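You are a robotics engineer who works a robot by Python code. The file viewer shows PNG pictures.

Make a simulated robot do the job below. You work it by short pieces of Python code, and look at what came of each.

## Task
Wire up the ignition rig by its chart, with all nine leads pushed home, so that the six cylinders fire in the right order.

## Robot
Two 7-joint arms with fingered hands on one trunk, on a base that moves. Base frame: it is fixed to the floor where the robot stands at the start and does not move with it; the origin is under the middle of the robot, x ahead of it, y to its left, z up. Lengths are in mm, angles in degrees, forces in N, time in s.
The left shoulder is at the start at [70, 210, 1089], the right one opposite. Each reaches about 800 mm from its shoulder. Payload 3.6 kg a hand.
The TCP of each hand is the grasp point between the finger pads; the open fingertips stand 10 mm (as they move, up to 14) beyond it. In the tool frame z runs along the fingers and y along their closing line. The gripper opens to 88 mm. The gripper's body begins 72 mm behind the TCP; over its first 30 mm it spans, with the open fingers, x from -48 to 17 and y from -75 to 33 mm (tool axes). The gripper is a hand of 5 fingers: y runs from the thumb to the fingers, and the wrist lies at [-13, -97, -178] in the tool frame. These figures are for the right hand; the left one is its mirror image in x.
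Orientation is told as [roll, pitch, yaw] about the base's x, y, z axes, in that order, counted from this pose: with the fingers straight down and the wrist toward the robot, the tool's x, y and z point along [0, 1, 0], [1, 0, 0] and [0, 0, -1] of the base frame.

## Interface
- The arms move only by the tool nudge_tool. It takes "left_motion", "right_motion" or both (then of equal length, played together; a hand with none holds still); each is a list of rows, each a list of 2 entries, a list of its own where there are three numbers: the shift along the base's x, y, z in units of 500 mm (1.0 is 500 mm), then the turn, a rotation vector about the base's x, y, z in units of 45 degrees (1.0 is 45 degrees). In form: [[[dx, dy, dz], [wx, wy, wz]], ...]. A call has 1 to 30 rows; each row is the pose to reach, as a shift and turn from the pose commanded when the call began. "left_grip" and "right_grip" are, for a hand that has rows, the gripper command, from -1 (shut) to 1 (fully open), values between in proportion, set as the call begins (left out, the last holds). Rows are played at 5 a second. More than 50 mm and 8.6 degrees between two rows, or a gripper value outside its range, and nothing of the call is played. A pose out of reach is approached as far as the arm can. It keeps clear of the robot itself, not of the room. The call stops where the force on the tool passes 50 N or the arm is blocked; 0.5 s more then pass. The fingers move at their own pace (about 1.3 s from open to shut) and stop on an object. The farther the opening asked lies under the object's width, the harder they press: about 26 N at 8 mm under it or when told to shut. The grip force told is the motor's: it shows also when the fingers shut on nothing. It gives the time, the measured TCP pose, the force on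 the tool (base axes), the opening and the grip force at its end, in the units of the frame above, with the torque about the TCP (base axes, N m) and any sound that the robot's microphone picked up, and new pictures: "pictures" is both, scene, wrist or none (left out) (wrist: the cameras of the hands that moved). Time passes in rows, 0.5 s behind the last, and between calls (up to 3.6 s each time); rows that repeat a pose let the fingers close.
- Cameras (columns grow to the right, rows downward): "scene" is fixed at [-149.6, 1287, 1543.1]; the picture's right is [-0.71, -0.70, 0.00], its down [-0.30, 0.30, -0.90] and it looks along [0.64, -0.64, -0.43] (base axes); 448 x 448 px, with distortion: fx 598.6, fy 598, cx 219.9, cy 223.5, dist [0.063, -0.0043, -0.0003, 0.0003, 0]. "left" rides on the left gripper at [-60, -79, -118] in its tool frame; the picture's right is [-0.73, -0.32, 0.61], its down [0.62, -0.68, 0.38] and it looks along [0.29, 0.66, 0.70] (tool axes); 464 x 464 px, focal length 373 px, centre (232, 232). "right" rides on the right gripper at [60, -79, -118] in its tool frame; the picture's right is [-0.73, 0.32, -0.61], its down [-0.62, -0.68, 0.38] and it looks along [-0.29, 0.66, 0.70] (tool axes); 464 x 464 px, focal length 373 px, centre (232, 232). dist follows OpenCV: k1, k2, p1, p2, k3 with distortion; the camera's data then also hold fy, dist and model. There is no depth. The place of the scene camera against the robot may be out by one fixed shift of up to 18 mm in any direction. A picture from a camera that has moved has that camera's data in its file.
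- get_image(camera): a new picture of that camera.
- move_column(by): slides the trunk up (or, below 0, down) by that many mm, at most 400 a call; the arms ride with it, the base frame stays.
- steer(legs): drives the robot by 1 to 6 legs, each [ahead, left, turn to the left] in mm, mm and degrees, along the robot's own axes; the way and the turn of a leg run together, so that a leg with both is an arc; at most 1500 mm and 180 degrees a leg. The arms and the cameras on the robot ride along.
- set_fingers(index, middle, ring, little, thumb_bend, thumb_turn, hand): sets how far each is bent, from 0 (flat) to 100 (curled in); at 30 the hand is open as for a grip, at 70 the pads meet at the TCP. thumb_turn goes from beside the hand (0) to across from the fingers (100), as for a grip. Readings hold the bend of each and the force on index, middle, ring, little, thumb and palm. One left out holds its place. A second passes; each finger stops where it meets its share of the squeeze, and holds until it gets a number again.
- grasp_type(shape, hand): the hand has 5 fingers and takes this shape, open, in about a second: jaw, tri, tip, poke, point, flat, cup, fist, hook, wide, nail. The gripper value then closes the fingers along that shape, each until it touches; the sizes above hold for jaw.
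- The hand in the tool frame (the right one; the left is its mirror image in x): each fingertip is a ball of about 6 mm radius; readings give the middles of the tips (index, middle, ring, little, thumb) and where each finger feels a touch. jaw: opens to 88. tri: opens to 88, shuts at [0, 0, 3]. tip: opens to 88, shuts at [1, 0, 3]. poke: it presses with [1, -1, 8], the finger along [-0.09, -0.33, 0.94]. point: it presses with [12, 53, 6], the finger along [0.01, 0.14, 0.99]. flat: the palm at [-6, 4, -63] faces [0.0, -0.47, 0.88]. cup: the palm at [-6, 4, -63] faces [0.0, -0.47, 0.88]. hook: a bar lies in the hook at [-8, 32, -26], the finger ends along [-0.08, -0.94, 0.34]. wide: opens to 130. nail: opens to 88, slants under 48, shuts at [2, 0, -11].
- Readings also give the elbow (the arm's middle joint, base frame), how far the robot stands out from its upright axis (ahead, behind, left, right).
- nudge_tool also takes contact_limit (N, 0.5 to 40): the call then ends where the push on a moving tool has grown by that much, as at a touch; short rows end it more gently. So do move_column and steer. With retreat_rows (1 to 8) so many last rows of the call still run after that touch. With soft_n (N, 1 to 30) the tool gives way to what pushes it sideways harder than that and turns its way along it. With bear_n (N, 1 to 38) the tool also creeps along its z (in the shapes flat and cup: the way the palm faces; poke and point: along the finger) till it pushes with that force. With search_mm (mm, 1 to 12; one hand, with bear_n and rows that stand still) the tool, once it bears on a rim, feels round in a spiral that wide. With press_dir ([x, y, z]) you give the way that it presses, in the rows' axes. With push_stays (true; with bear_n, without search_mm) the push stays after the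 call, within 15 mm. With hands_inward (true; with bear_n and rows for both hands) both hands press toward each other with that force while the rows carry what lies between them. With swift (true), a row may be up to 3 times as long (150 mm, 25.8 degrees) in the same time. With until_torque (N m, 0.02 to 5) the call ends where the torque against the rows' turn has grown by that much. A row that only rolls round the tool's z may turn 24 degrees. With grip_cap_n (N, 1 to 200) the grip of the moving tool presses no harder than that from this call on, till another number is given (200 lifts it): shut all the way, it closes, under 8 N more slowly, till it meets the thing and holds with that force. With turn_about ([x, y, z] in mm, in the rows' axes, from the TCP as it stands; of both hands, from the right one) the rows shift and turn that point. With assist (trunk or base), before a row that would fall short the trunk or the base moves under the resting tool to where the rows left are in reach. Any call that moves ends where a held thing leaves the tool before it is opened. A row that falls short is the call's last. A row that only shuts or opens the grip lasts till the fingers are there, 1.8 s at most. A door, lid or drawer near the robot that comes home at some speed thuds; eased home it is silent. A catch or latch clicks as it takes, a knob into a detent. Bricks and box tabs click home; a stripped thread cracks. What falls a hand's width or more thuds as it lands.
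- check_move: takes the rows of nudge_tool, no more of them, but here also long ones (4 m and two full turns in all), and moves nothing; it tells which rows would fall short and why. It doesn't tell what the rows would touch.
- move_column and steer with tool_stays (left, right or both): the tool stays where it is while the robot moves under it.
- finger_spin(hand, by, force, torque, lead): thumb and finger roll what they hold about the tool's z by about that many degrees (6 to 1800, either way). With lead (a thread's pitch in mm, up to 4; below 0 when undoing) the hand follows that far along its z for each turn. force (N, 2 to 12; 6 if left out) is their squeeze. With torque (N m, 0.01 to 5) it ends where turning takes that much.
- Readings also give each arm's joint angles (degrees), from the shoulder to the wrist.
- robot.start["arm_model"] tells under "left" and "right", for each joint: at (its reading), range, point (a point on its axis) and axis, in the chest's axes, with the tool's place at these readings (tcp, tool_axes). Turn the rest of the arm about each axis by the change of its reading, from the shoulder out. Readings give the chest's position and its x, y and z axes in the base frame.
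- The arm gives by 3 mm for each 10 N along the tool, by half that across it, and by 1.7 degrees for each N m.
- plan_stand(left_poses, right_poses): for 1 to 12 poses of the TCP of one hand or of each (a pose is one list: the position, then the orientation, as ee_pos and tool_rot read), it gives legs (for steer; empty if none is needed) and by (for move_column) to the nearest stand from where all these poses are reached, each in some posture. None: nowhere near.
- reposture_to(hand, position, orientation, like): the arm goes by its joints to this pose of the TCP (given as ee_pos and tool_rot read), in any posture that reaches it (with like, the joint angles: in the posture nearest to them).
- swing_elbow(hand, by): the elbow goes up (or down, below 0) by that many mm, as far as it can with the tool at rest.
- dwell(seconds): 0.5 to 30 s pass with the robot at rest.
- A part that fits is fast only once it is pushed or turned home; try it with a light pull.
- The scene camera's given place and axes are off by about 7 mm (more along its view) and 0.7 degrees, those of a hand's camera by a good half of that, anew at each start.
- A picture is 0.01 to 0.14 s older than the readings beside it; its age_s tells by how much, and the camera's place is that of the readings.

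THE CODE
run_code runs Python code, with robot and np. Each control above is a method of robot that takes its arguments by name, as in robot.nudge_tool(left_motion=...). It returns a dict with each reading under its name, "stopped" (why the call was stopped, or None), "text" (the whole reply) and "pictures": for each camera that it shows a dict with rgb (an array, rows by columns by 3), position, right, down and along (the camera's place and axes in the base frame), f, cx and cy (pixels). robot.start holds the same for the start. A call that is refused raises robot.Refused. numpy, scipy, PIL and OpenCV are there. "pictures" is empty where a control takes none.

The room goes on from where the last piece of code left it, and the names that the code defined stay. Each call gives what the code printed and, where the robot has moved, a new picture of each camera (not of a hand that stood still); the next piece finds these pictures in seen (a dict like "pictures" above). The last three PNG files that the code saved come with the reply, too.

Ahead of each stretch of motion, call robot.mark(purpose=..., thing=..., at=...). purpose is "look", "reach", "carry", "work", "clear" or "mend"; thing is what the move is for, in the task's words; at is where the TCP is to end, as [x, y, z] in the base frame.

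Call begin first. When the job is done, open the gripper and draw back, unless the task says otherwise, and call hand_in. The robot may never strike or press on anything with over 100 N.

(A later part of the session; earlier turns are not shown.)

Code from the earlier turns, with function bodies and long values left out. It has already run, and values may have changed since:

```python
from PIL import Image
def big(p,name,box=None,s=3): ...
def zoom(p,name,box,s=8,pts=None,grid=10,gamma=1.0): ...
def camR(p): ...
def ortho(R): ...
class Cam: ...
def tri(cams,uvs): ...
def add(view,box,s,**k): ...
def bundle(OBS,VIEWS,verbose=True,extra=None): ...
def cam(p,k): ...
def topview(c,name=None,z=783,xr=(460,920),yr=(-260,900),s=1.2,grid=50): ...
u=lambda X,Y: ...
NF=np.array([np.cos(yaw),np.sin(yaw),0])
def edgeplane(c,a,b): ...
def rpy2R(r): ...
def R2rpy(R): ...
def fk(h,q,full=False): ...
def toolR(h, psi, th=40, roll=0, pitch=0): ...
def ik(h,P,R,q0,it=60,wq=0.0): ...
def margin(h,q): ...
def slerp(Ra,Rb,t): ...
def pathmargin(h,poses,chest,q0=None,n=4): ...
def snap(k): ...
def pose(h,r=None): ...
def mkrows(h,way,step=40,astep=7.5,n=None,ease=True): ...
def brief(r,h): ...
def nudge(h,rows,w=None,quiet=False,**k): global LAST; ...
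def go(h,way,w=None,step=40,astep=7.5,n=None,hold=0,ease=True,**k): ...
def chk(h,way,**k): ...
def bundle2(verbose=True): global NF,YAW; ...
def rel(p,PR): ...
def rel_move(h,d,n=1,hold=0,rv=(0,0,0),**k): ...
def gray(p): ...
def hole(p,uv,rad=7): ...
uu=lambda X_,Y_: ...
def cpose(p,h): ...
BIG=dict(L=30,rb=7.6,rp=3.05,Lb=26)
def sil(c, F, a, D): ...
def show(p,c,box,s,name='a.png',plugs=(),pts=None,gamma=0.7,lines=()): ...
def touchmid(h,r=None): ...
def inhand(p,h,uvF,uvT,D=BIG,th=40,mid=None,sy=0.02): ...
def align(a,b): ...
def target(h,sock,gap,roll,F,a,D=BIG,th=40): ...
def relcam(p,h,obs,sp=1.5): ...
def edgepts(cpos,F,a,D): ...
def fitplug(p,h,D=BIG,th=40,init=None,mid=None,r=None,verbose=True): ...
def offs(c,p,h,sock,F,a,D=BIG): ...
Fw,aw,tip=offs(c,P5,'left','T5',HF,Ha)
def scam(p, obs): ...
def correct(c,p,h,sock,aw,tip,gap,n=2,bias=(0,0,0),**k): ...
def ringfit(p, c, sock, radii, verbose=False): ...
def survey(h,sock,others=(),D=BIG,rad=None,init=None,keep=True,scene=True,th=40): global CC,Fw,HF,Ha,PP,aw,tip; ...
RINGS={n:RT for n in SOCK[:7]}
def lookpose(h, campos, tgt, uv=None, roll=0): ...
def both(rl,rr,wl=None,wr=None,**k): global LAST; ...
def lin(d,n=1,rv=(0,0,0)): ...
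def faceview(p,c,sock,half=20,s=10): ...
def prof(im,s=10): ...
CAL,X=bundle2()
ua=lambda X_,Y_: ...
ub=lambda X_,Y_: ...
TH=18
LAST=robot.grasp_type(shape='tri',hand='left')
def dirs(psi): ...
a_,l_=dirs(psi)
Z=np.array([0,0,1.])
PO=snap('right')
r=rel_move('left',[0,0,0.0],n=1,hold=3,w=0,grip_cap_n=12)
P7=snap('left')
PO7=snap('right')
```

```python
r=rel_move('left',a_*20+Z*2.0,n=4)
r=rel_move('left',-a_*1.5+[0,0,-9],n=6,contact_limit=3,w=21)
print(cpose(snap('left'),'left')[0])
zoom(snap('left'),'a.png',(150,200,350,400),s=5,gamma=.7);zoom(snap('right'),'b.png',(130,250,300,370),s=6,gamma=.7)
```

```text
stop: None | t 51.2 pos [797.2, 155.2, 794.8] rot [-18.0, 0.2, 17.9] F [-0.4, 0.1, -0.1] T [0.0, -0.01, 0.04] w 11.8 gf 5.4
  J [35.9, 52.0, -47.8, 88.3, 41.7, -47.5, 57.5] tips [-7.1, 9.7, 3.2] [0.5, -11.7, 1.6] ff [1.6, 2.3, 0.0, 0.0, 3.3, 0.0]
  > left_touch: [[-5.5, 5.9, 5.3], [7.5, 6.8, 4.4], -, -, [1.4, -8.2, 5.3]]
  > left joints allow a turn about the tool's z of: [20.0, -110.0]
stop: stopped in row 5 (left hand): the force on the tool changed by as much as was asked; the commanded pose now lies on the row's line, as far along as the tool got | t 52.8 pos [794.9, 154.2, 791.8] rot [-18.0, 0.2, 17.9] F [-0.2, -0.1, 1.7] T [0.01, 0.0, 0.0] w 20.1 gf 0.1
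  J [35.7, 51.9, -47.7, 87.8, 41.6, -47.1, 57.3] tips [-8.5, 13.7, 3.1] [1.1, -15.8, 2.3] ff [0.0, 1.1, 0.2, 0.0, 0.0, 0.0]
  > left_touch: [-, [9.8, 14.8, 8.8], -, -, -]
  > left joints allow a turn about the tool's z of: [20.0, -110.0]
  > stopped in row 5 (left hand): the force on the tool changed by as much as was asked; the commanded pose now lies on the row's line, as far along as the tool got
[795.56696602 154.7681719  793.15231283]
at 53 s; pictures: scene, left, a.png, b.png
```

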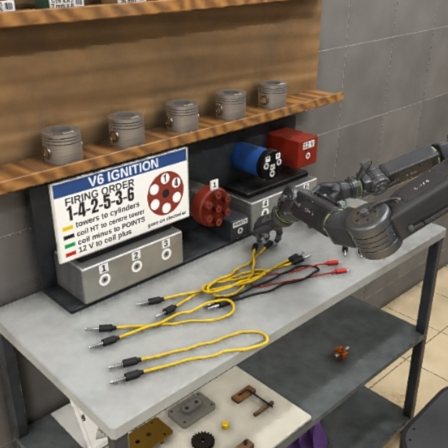

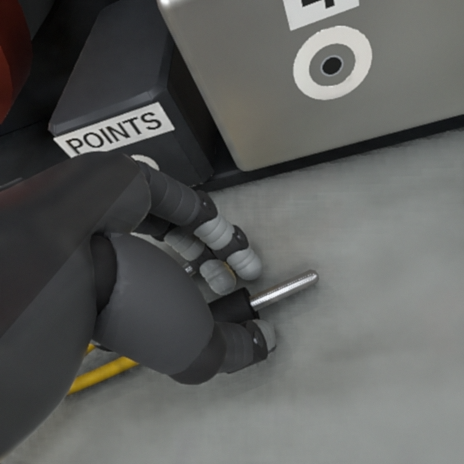

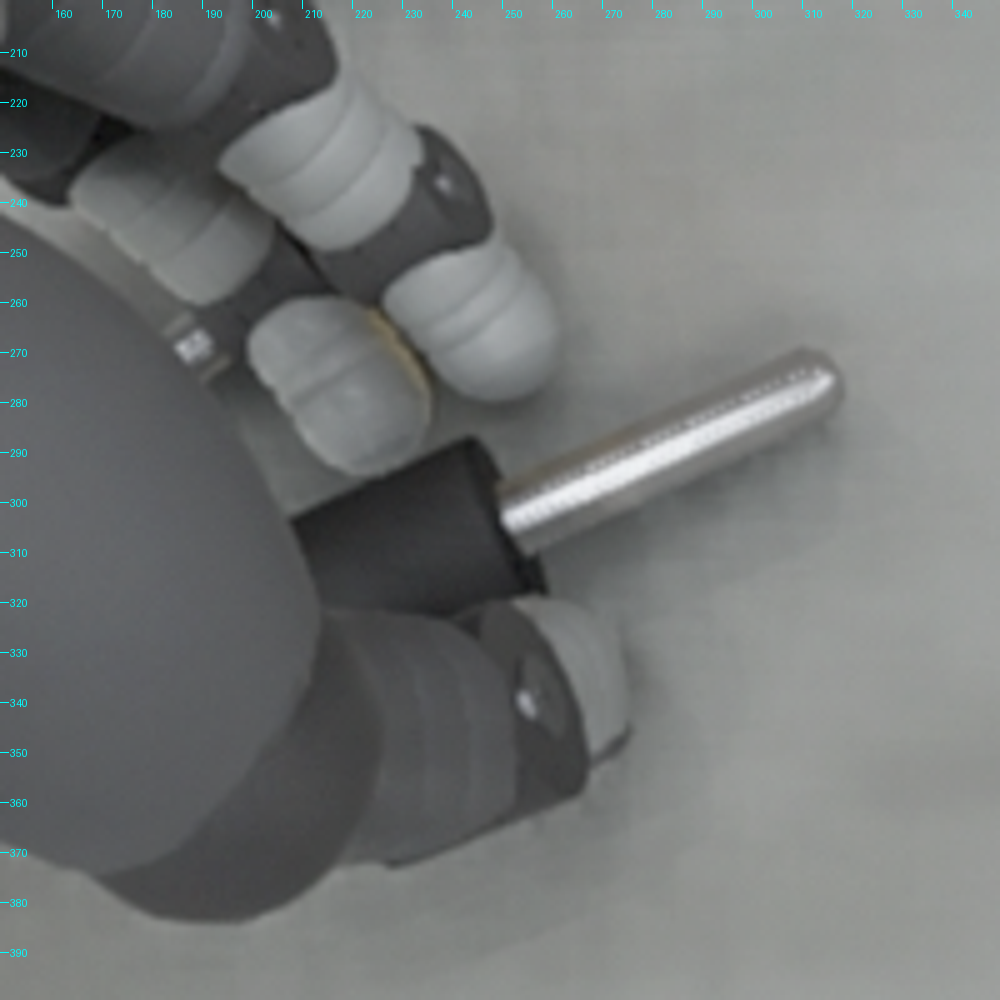

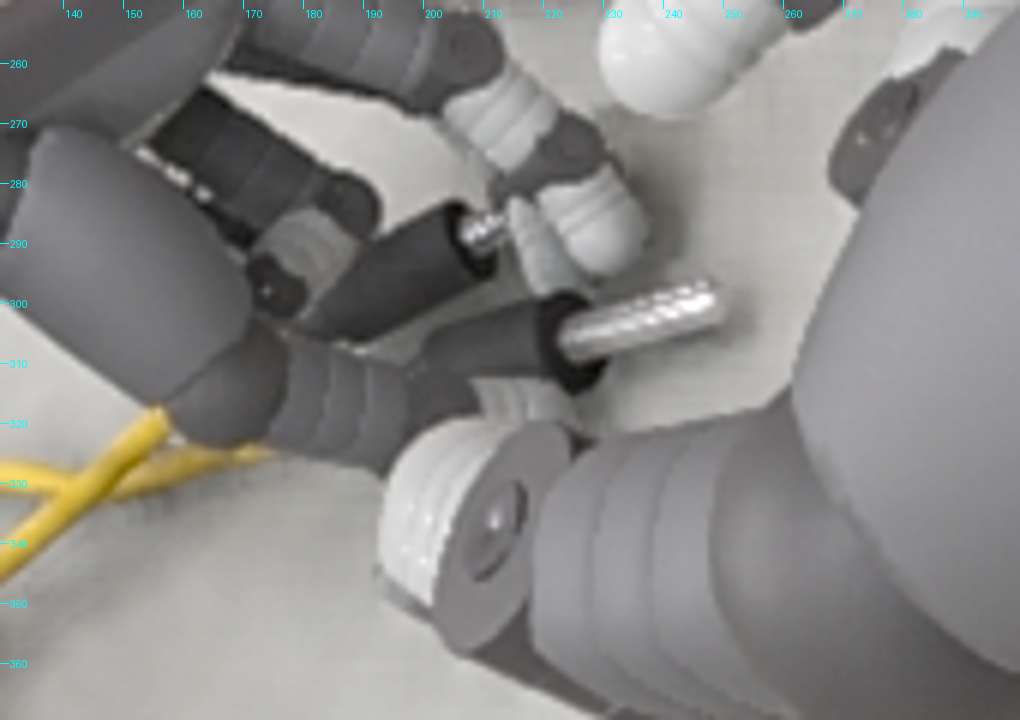

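```python
PP=snap('left');c=cam(PP,'left');P_,R_=cpose(PP,'left')
ua=lambda X_,Y_:np.array([150+X_/5-.5,200+Y_/5-.5])
Fp=c.onz(ua(508,516),P_[2]-3.7);Tp=c.onz(ua(818,378),P_[2]-3.7);print(Fp,Tp,np.linalg.norm(Tp-Fp),np.degrees(np.arctan2(*(Tp-Fp)[[1,0]])),(Fp-P_)@a_,(Fp-P_)@l_)
al=(Fp-P_)@a_-15
r=rel_move('left',a_*al+Z*0.8,n=5,contact_limit=5)
r=rel_move('left',[0,0,-0.4],n=1,hold=3,w=0,grip_cap_n=12)
P7=snap('left');PO7=snap('right');r7=r
print(r['left_fingertips'],cpose(P7,'left')[0])
zoom(P7,'a.png',(150,200,350,400),s=5,gamma=.7);zoom(PO7,'b.png',(130,250,300,370),s=6,gamma=.7)
```

```text
[795.36203363 152.87003247 789.45231283] [802.09413025 125.56625478 789.45231283] 28.12147579174415 -76.14925695864 1.7419102792335202 -0.7814596332450342
stop: None | t 54.2 pos [791.4, 166.7, 792.3] rot [-18.0, 0.2, 17.9] F [-0.4, 0.0, 0.4] T [0.0, 0.0, 0.02] w 19.4 gf 0.1
  J [34.9, 53.7, -47.3, 88.2, 43.2, -46.0, 56.3] tips [-8.5, 13.7, 3.1] [1.1, -15.8, 2.3] ff [0.0, 0.1, 0.0, 0.1, 0.1, 0.0]
  > left joints allow a turn about the tool's z of: [20.0, -110.0]
stop: None | t 55.9 pos [791.5, 166.8, 792.7] rot [-18.0, 0.2, 17.9] F [-0.5, 0.7, 1.2] T [0.02, -0.04, 0.01] w 10.4 gf 11.9
  J [35.0, 53.7, -47.3, 88.1, 43.3, -46.1, 56.2] tips [-7.3, 9.2, 3.6] [-0.1, -11.8, 2.2] ff [5.2, 5.1, 0.0, 0.0, 9.6, 0.0]
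  > left_touch: [[-6.9, 5.4, 4.0], [6.6, 6.8, 3.9], -, -, [0.3, -7.5, 4.0]]
  > left joints allow a turn about the tool's z of: [20.0, -110.0]
[[-7.3, 9.2, 3.6], [6.7, 10.7, 2.9], [20.8, -5.5, -53.4], [29.9, -6.9, -58.5], [-0.1, -11.8, 2.2]] [789.73359294 166.34054811 794.3783916 ]
at 56 s; pictures: scene, left, a.png, b.png
```

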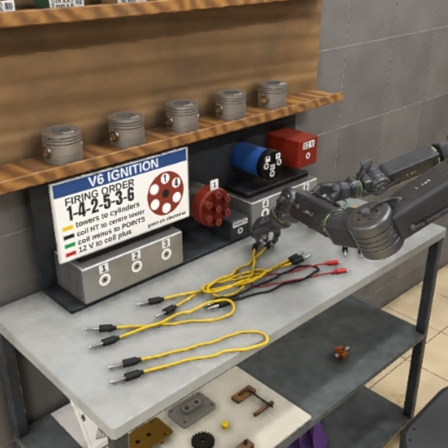

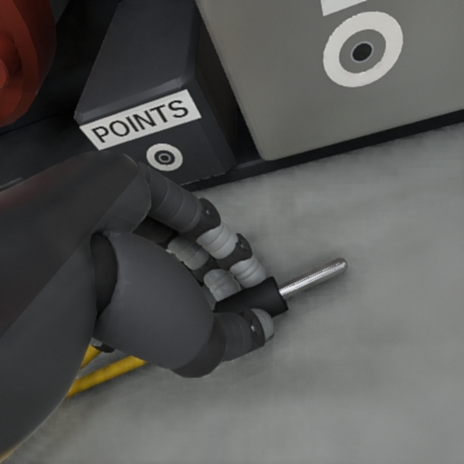

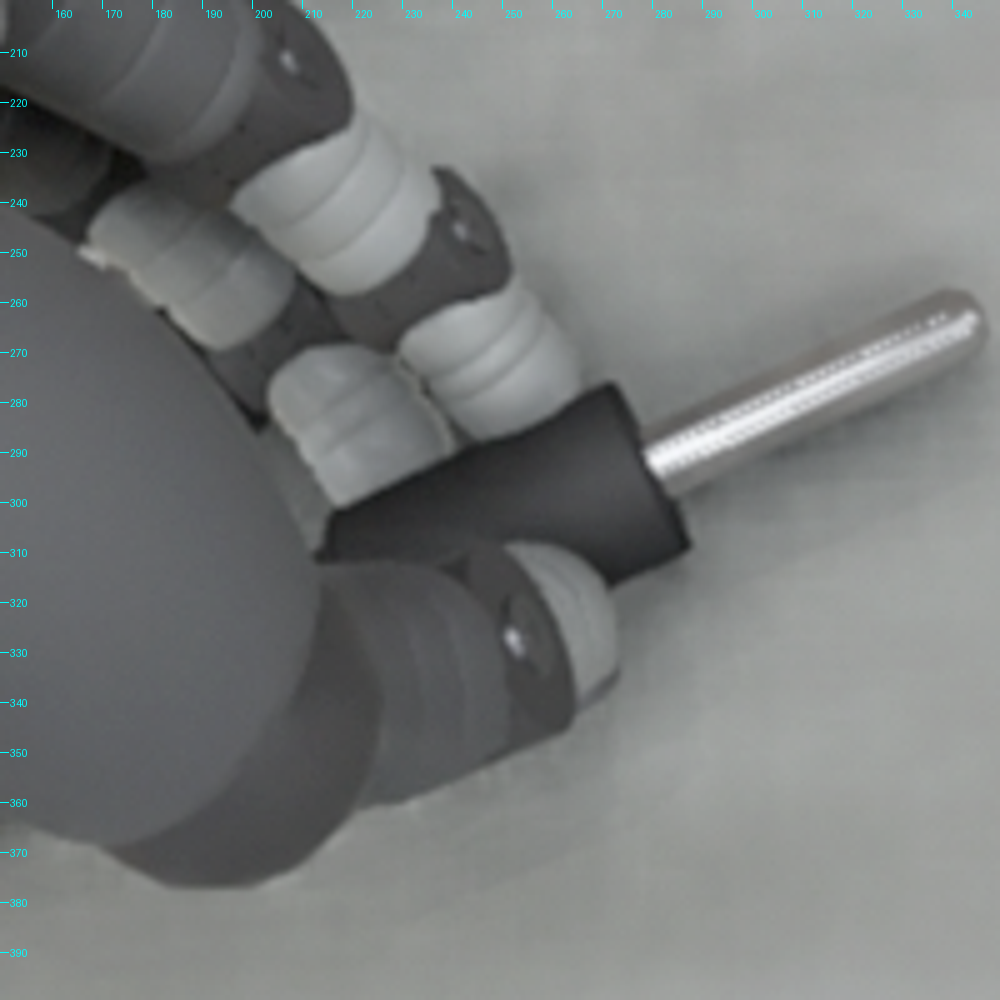

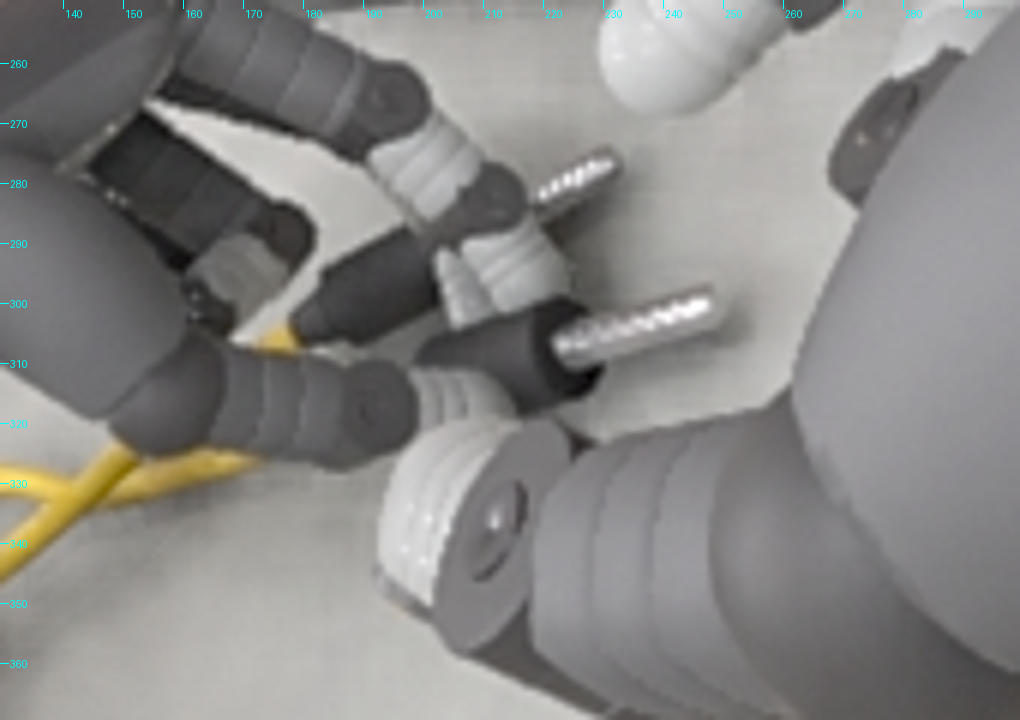

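```python
LY=np.array([-NF[1],NF[0],0]);ZT=780.6
def rigdist(p):
    u_=(p-X['TC'])@NF;y=p[1];z=p[2];out={}
    def box(u0,y0,y1,z0,z1):
        d=np.array([u0-u_,max(y0-y,y-y1),max(z0-z,z-z1)]);return np.linalg.norm(np.maximum(d,0))+min(d.max(),0)
    def cyl(u0,yc,zc,r):
        d=np.array([u0-u_,np.hypot(y-yc,z-zc)-r]);return np.linalg.norm(np.maximum(d,0))+min(d.max(),0)
    out=dict(bankL=box(0,412,684,780,887),bankR=box(0,-126,144,780,887),cov=box(12,-115,132,780,903),pts=box(0,170,227,780,851),cap=cyl(12,278.4,905.6,58),tow=cyl(0,278.4,905.6,49),coil=cyl(0,73.5,968,43),v12=box(0,-118,-42,933,1012),chart=box(24,358,732,900,1090),shelf=box(70,-300,900,1070,1100),back=box(100,-170,720,780,1070),table=z-ZT)
    return out
HS={'cam':([60,-79,-118],21),'brk':([33,-90,-134],13),'wrist':([-13,-97,-178],48),'flange':([-13,-55,-122],42),'palm1':([-5,-10,-85],25),'palm2':([-30,-10,-85],20),'k1':([8,32,-55],11),'k4':([-38,28,-55],11),'k3':([-23,32,-55],11),'pip1':([8,31,-24],8),'pip2':([-8,31,-24],8),'pip3':([-22,25,-30],8),'pip4':([-36,20,-38],8),'th1':([0,-30,-60],17),'th2':([0,-35,-35],10)}
def clear(h,P,R,k=4):
    o=[]
    for n,(c,rr) in HS.items():
        c=np.array(c,float)*([1,1,1] if h=='right' else [-1,1,1]);d=rigdist(P+R@c);m=min(d,key=d.get);o.append((round(d[m]-rr),n,m))
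        for s in PLUGGED:
            q=P+R@c-X[s];t=np.clip(-(q@NF),0,60);o.append((round(np.linalg.norm(q+NF*t)-rr-(7.6 if t<36 else 4)),n,'plug'+s))
    return sorted(o)[:k]
PLUGGED=[]
def touchmid(h,r=None):
    r=r or LAST;t=r.get(h+'_touch');f=np.array(r[h+'_fingertips'])
    try:
        a=np.mean([t[i] for i in (0,1) if t[i] is not None],0);m=(a+np.array(t[4],float))/2;m[0]=0;return m
    except Exception: return np.array([0,-0.5,4.])
HF,Ha=fitplug(P7,'left',th=TH)
for roll in (20,28,35):
    Pt,Rt=target('left','S5',-30,roll,HF,Ha,th=TH);print(roll,clear('left',Pt,Rt))
Pt,Rt=target('left','S5',14,28,HF,Ha,th=TH)
Po,Ro=lookpose('right',np.array([725,-320,935.]),X['S5']);print(Po,clear('right',Po,Ro))
P_,R_=pose('left')
wayL=[(P_+a_*12+Z*22,R_),([790,70,842],slerp(R_,Rt,0.5)),(Pt-NF*8,slerp(R_,Rt,0.97)),(Pt,Rt)]
chk('left',wayL+[(Pt+NF*44,Rt)]);chk('right',[(Po,Ro)])
print(pathmargin('left',[pose('left'),(Pt,Rt),(Pt+NF*44,Rt)],np.array(LAST['chest position']),q0=LAST['left_joint angles'],n=8))
```

```text
plug fit [behind,dy,dn,tilt,yaw] [13.5 -0.3  2.2 21.8  0.1] score -61.1
20 [(4, 'cam', 'v12'), (8, 'pip1', 'bankR'), (17, 'k1', 'bankR'), (18, 'th2', 'bankR')]
28 [(8, 'pip1', 'bankR'), (11, 'cam', 'coil'), (17, 'k1', 'bankR'), (18, 'th2', 'bankR')]
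35 [(-7, 'cam', 'coil'), (8, 'pip1', 'bankR'), (17, 'k1', 'bankR'), (18, 'th2', 'bankR')]
[ 769.66694047 -201.06002426  847.6893672 ] [(25, 'k4', 'table'), (28, 'pip4', 'table'), (33, 'palm2', 'table'), (39, 'flange', 'table')]
every row is in reach
left fingertips at the last pose, as now bent (base frame): [[853.0, 21.0, 839.0], [840.0, 21.0, 833.0], [806.0, 29.0, 882.0], [796.0, 29.0, 884.0], [845.0, 2.0, 847.0]]
every row is in reach
right fingertips at the last pose, as now bent (base frame): [[789.0, -193.0, 844.0], [775.0, -241.0, 847.0], [773.0, -252.0, 835.0], [772.0, -259.0, 826.0], [748.0, -205.0, 849.0]]
[(np.float64(35.91738740735234), array([ 36.,  54., -49.,  87.,  44., -45.,  57.])), (np.float64(6.096652627969831), array([ 78.,  36., -96.,  89.,  60., -75., 158.])), (np.float64(9.337639955713811), array([ 79.,  30., -97.,  75.,  63., -72., 151.]))]
at 56 s; pictures: scene
```

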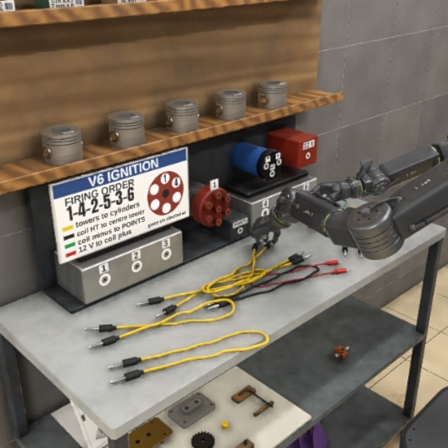

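```python
Pt,Rt=target('left','S5',14,25,HF,Ha,th=TH)
Po,Ro=lookpose('right',np.array([725,-315,948.]),X['S5'])
wayL=[(P_+a_*12+Z*22,R_),([790,70,842],slerp(R_,Rt,0.5)),(Pt-NF*8,slerp(R_,Rt,0.97)),(Pt,Rt)]
robot.mark(purpose='carry',thing='yellow lead, plug for cylinder 5',at=Pt.tolist())
r=both(mkrows('left',wayL,step=16,astep=6),mkrows('right',[(Po,Ro)],step=35))
def observer(ho,sock,others=(),D=BIG,name='b.png'):
    global PO,CO
    PO=snap(ho);c=cam(PO,ho);obs={}
    for n in (sock,)+tuple(others):
        q0=c.proj(X[n])
        if not(8<q0[0]<456 and 8<q0[1]<456): continue
        q,s=ringfit(PO,c,n,RINGS[n]);print(n,'ring',(q-q0).round(1),round(s,2),end='; ')
        if s>0.5: obs[n]=q
    CO=relcam(PO,ho,obs,sp=2.5) if obs else c
    q=CO.proj(tip-NF*8)
    a=show(PO,CO,(q[0]-40,q[1]-40,q[0]+40,q[1]+40),8,None,plugs=[(Fw,aw,D)],pts=[X[sock]],gamma=.8);b=show(PO,CO,(q[0]-40,q[1]-40,q[0]+40,q[1]+40),8,None,gamma=.8)
    W=Image.new('RGB',(a.width*2,a.height));W.paste(a,(0,0));W.paste(b,(a.width,0));W.save(name);return obs
obs=survey('left','S5',('S4','S6'),scene=False,th=TH)
obs2=observer('right','S5',('S4','S6'))
```

```text
stop: None | t 60.3 pos [800.7, 15.0, 842.7] rot [-21.7, 25.0, 87.5] F [0.4, 0.8, 0.5] T [0.01, -0.04, -0.05] w 10.4 gf 12.3
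  J [75.8, 35.5, -92.5, 89.1, 55.9, -80.0, 157.8] tips [-6.9, 8.1, 2.3] [1.2, -10.7, 2.0] ff [3.4, 5.9, 0.1, 0.0, 8.1, 0.1]
  > left_touch: [[-6.2, 4.1, 3.9], [9.2, 6.7, 4.0], -, -, [0.6, -8.0, 4.7]]
  > left joints allow a turn about the tool's z of: [360.0, -30.0]
  > right joints allow a turn about the tool's z of: [60.0, -50.0]
stop: None | t 60.3 pos [768.7, -201.4, 855.7] rot [78.7, 7.7, 11.7] F [-0.1, 0.0, -0.8] T [-0.03, 0.02, -0.01] w 29.8 gf 0.1
  J [72.8, 37.6, -114.4, 74.5, -143.8, -31.4, -52.7] tips [0.3, 21.9, 4.1] [-0.7, -21.7, 1.7] ff [0.0, 0.0, 0.0, 0.0, 0.0, 0.0]
  > left_touch: [[-6.2, 4.1, 3.9], [9.2, 6.7, 4.0], -, -, [0.6, -8.0, 4.7]]
  > left joints allow a turn about the tool's z of: [360.0, -30.0]
  > right joints allow a turn about the tool's z of: [60.0, -50.0]
S5 ring [0.6 2.6] 1.28; S4 ring [0.2 1.6] 1.22; 
cam shift [ 0.5  1.  -0.4] [ 0.01 -0.01  0.02] res 0.2
plug fit [behind,dy,dn,tilt,yaw] [13.1 -0.6  1.9 21.9 -4.9] score -58.9
tip rel socket: in -14.6 left -3.3 up 2.1 | axis yaw -4.7 pitch 2.0
S5 ring [0.8 0.6] 1.6; S4 ring [0.1 0.2] 1.39; S6 ring [1.5 0.9] 1.82; cam shift [1.  2.4 0.7] [-0.09 -0.    0.02] res 0.8
at 63 s; pictures: scene, right, left, a.png, b.png
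```

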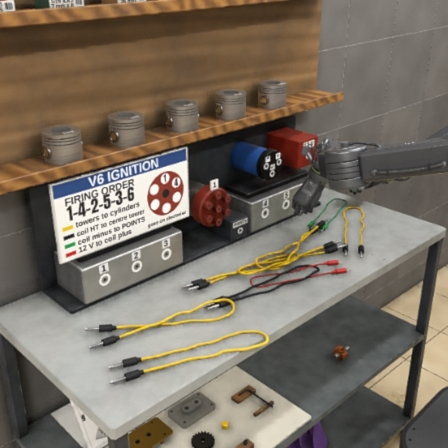

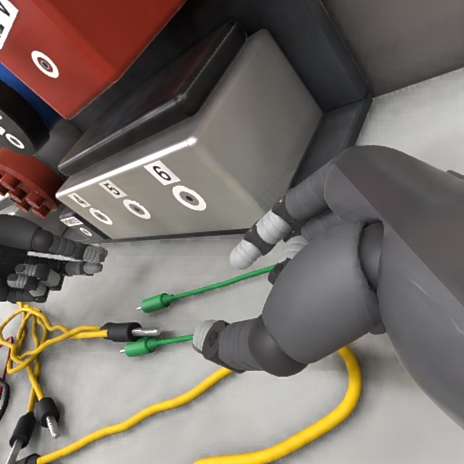

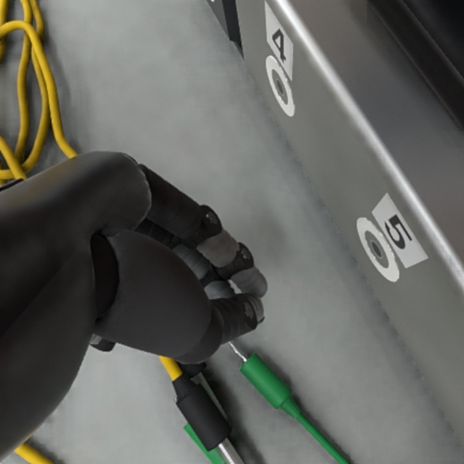

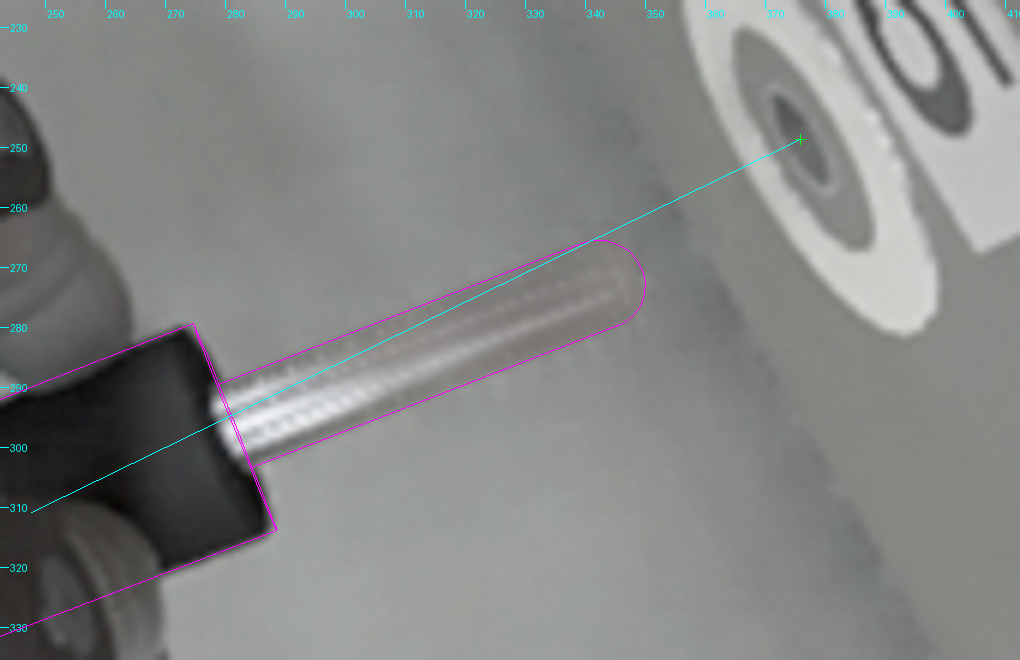

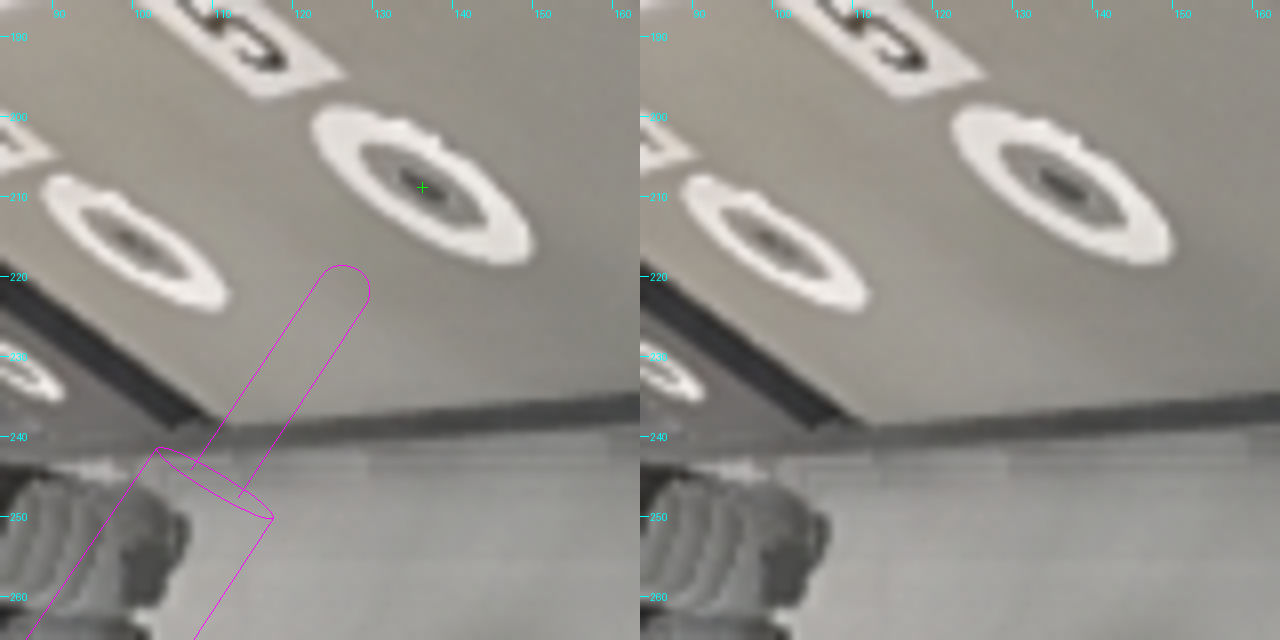

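```python
ps=snap('scene');PO=snap('right');PL_=snap('left')
topview(cam(ps,'scene'),'c.png',z=786,xr=(520,900),yr=(-150,650),s=1.7)
zoom(PO,'a.png',(0,200,260,464),s=5,gamma=.7)
a=zoom(PP,None,(150,190,360,400),s=3.3,gamma=.55);b=zoom(PL_,None,(0,0,464,464),s=1.5,gamma=.55,grid=50)
W=Image.new('RGB',(a.width+b.width,b.height));W.paste(a,(0,0));W.paste(b,(a.width,0));W.save('b.png')
```

```text
at 63 s; pictures: c.png, a.png, b.png
```

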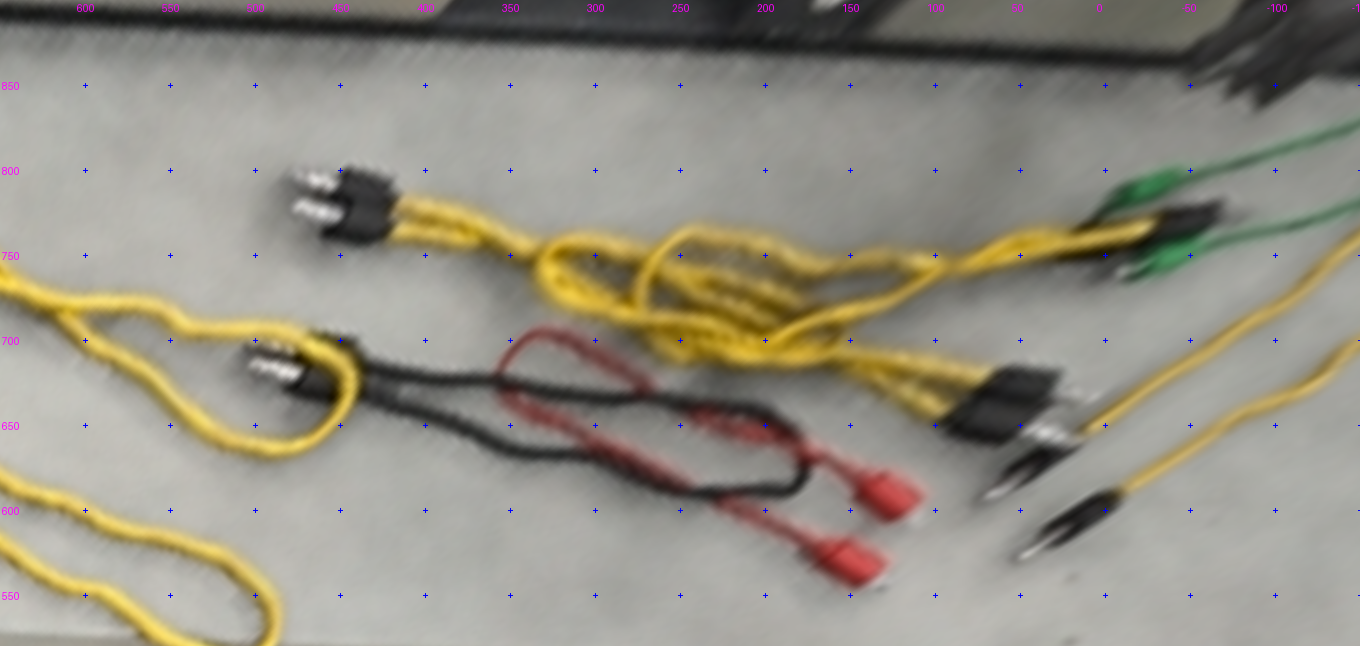

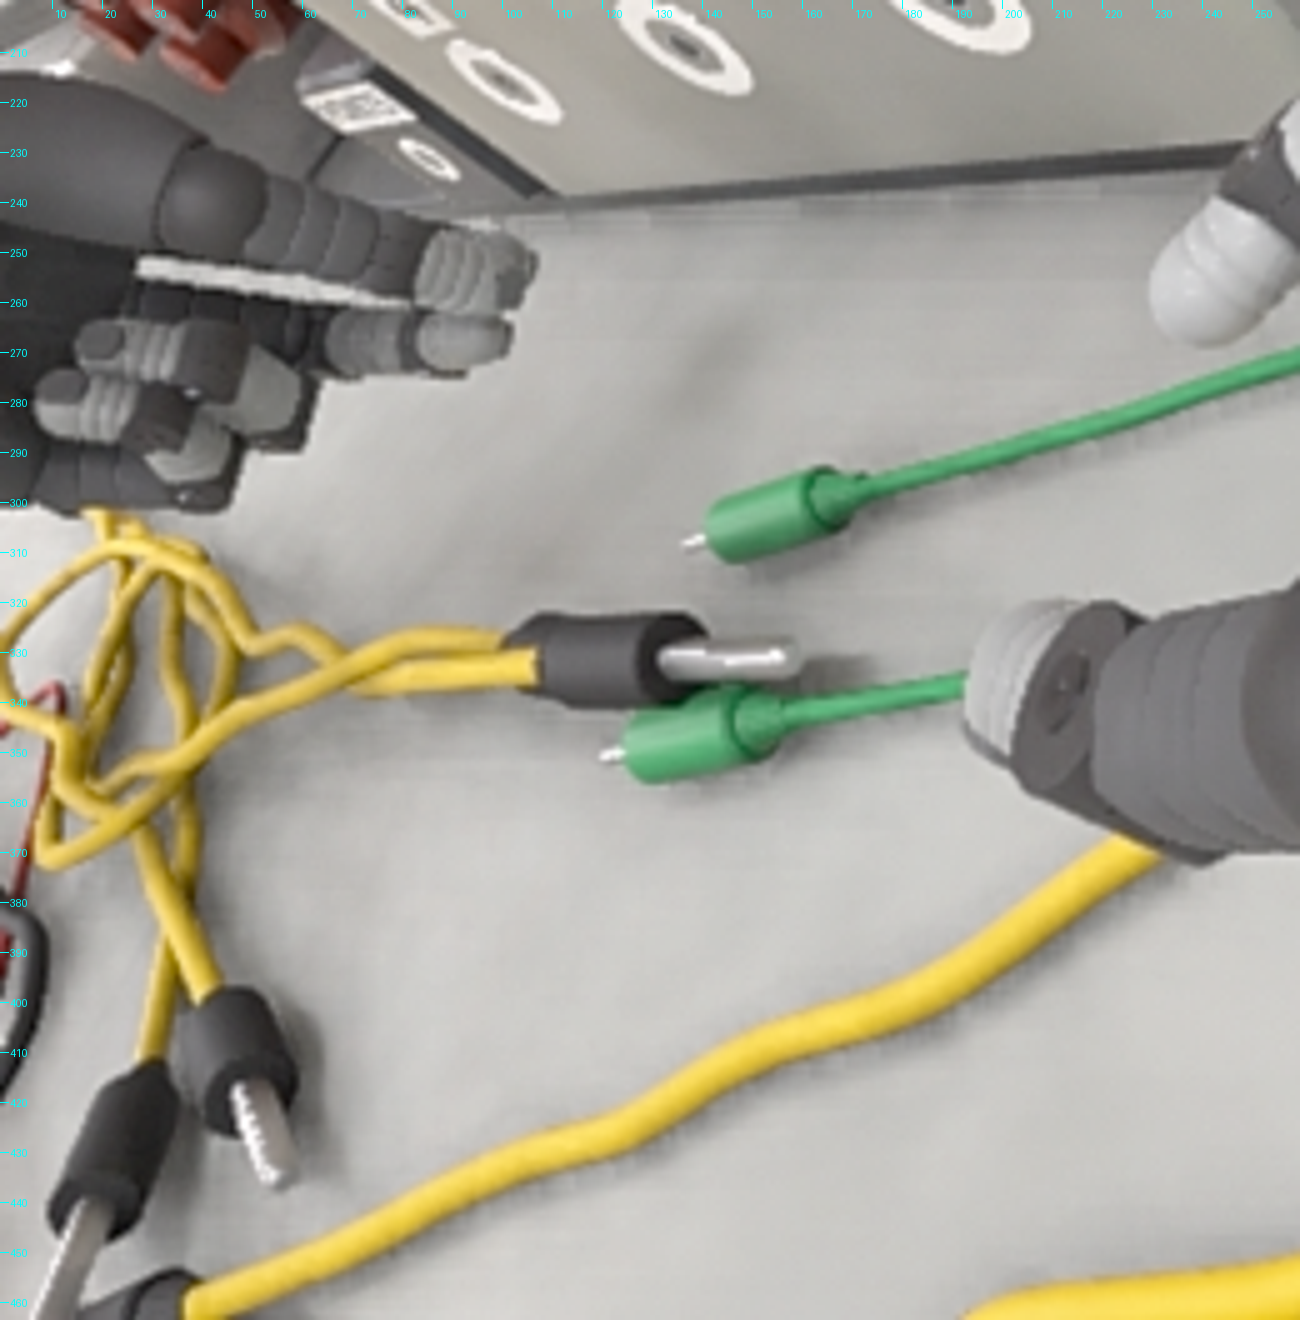

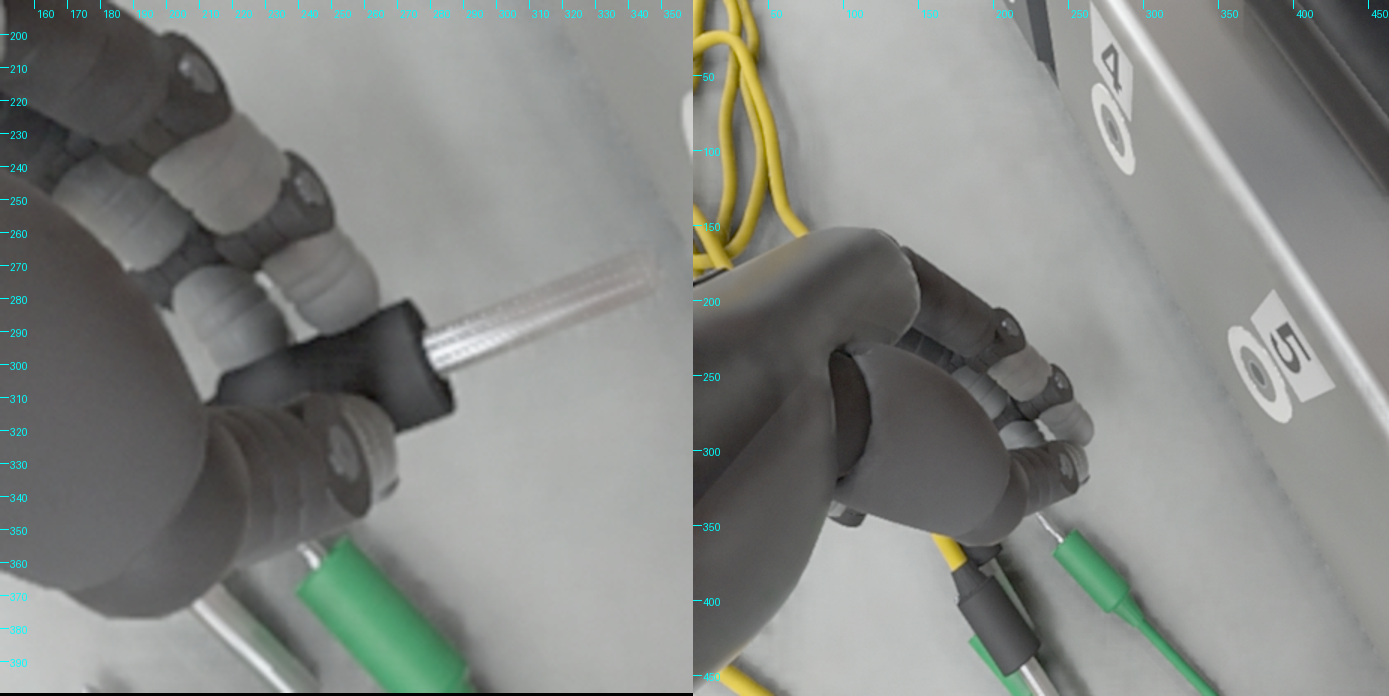

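```python
co=cam(PO,'right');cl=cam(PL_,'left')
ims=[topview(c,None,z=788,xr=(620,850),yr=(-130,110),s=2.8,grid=20) for c in(co,cl)]
W=Image.new('RGB',(ims[0].width*2,ims[0].height));W.paste(ims[0],(0,0));W.paste(ims[1],(ims[0].width,0));W.save('a.png')
zoom(ps,'b.png',(215,215,350,290),s=10,gamma=1.1)
zoom(PL_,'c.png',(0,0,140,200),s=6,gamma=1)
```

```text
at 63 s; pictures: a.png, b.png, c.png
```

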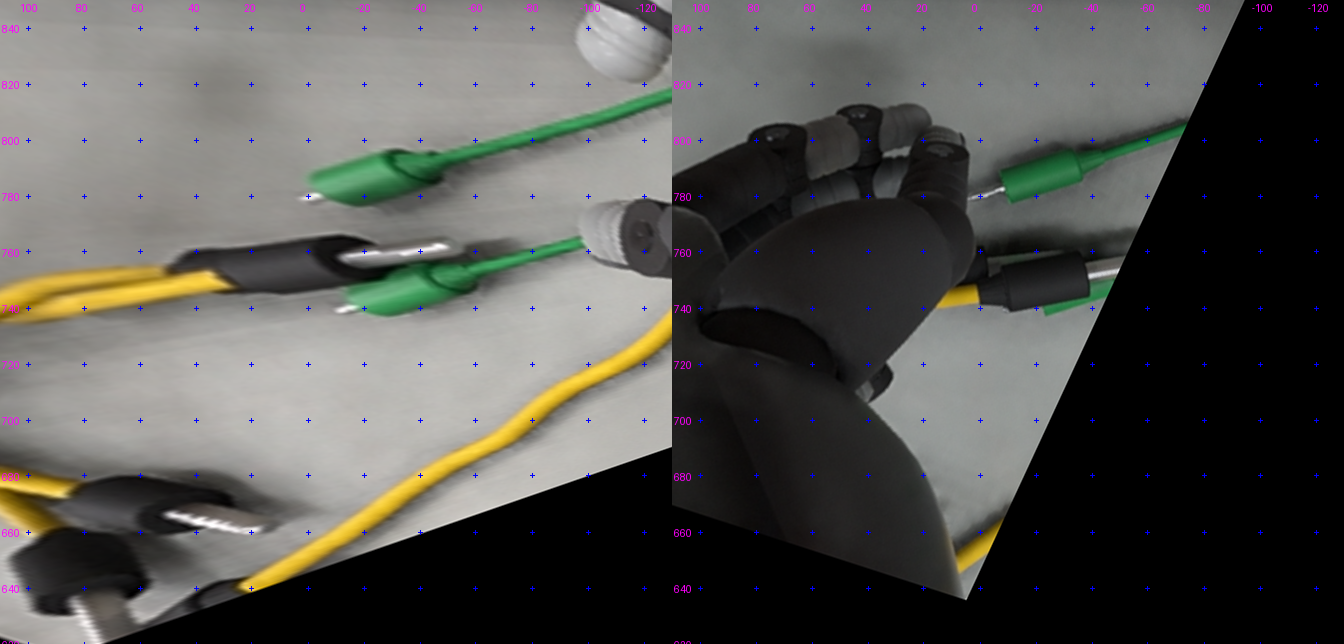

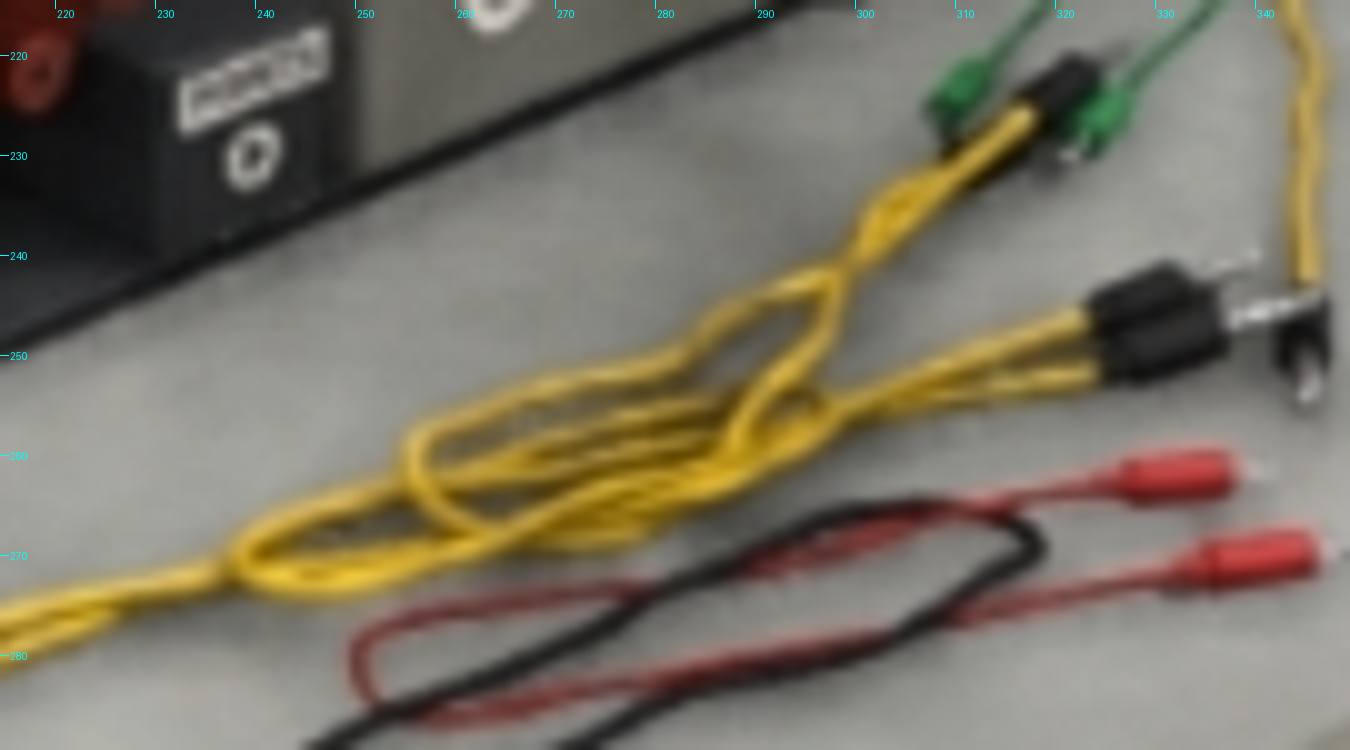

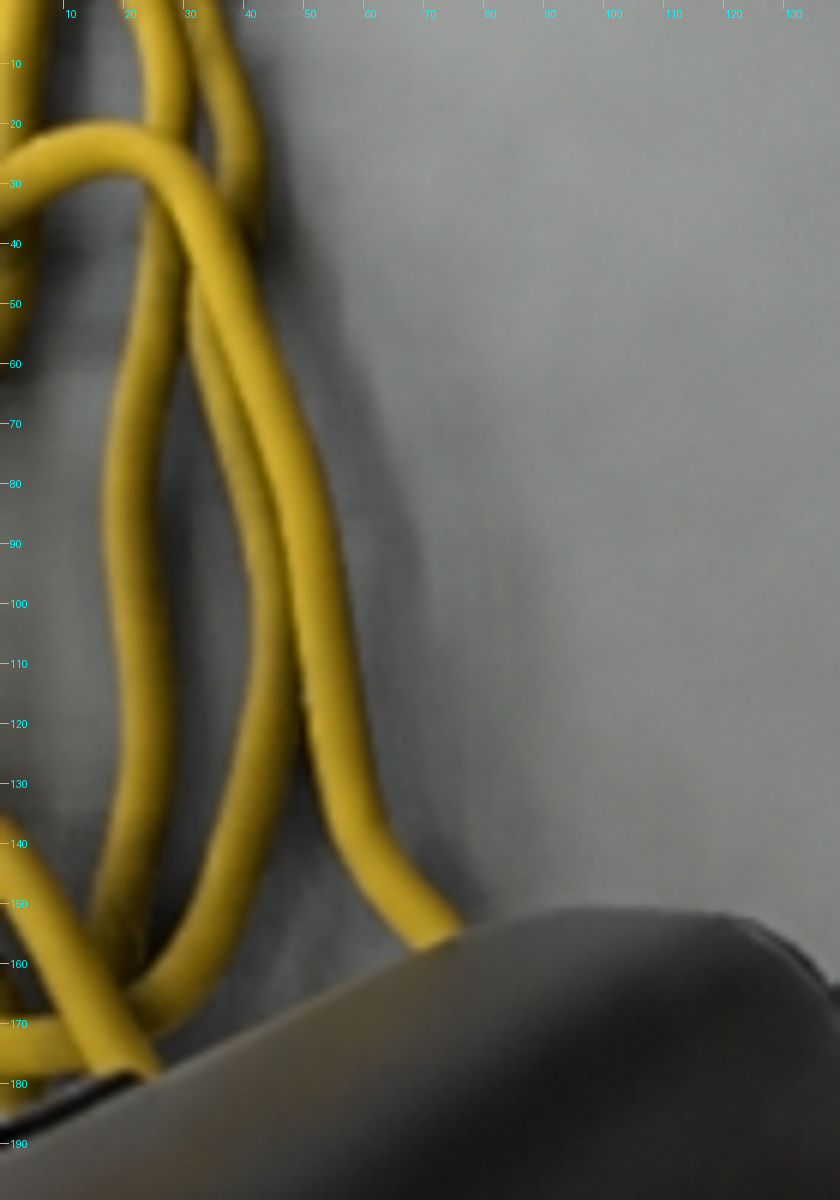

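```python
ua=lambda X_,Y_:np.array([0+X_/5-.5,200+Y_/5-.5]);ub=lambda X_,Y_:np.array([(X_-693)/1.5-.5,Y_/1.5-.5])
zoom(PL_,'c.png',(130,330,300,464),s=6,gamma=.6)
Dr=tri([co,cl],[ua(535,668),ub(958,570)]);Df=tri([co,cl],[ua(668,660),ub(1018,662)]);print(Dr,Df,np.linalg.norm(Dr-Df))
robot.mark(purpose='mend',thing='yellow lead for cylinder 5, pick the fallen plug up again',at=[752,-15,800])
LAST=robot.grasp_type(shape='nail',hand='left');print(LAST['left_fingertips'],LAST['left_bend'])
d=Df-Dr;psi=np.degrees(np.arctan2(d[1],d[0]));a_,l_=dirs(psi);B=Df-d/np.linalg.norm(d)*13;print(psi,B)
Rg=toolR('left',psi,25)
r=go('left',[([775,20,858],slerp(pose('left')[1],Rg,0.6)),(B+Z*38-a_*10,Rg)],w=26,step=35)
print(r['left_fingertips'])
PP=snap('left');c=cam(PP,'left');P_,R_=cpose(PP,'left')
show(PP,c,(150,180,380,420),5,pts=[P_+R_@np.array(t) for t in r['left_fingertips']],plugs=[(Df,d/np.linalg.norm(d),BIG)],gamma=.6)
PO=snap('right');zoom(PO,'b.png',(20,200,220,400),s=6,gamma=.7)
```

```text
[ 7.47780907e+02 -4.68387683e-02  8.02003069e+02] [754.15987832 -34.95548948 798.84490759] 35.62694431696593
[[-2.3, 46.7, 2.7], [8.8, -3.5, -37.1], [20.7, -5.3, -47.1], [29.8, -6.7, -52.0], [0.0, -48.4, 1.9]] [32.0, 92.0, 95.0, 96.0, 35.0, 98.0]
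-79.64440895130294 [751.8322402  -22.21758934 799.99729668]
stop: None | t 66.7 pos [751.7, -12.0, 836.4] rot [-25.2, 0.0, 10.3] F [-0.1, -0.3, 0.4] T [0.01, 0.02, 0.02] w 26.7 gf 0.2
  J [79.9, 50.4, -107.6, 108.3, 30.7, -42.1, 107.3] tips [-0.7, 19.1, -10.7] [-0.7, -19.9, -11.2] ff [0.0, 0.0, 0.0, 0.0, 0.0, 0.1]
  > left joints allow a turn about the tool's z of: [140.0, -140.0]
[[-0.7, 19.1, -10.7], [6.6, -3.4, -39.5], [20.7, -5.3, -47.1], [29.8, -6.7, -52.0], [-0.7, -19.9, -11.2]]
at 67 s; pictures: scene, left, c.png, a.png, b.png
```

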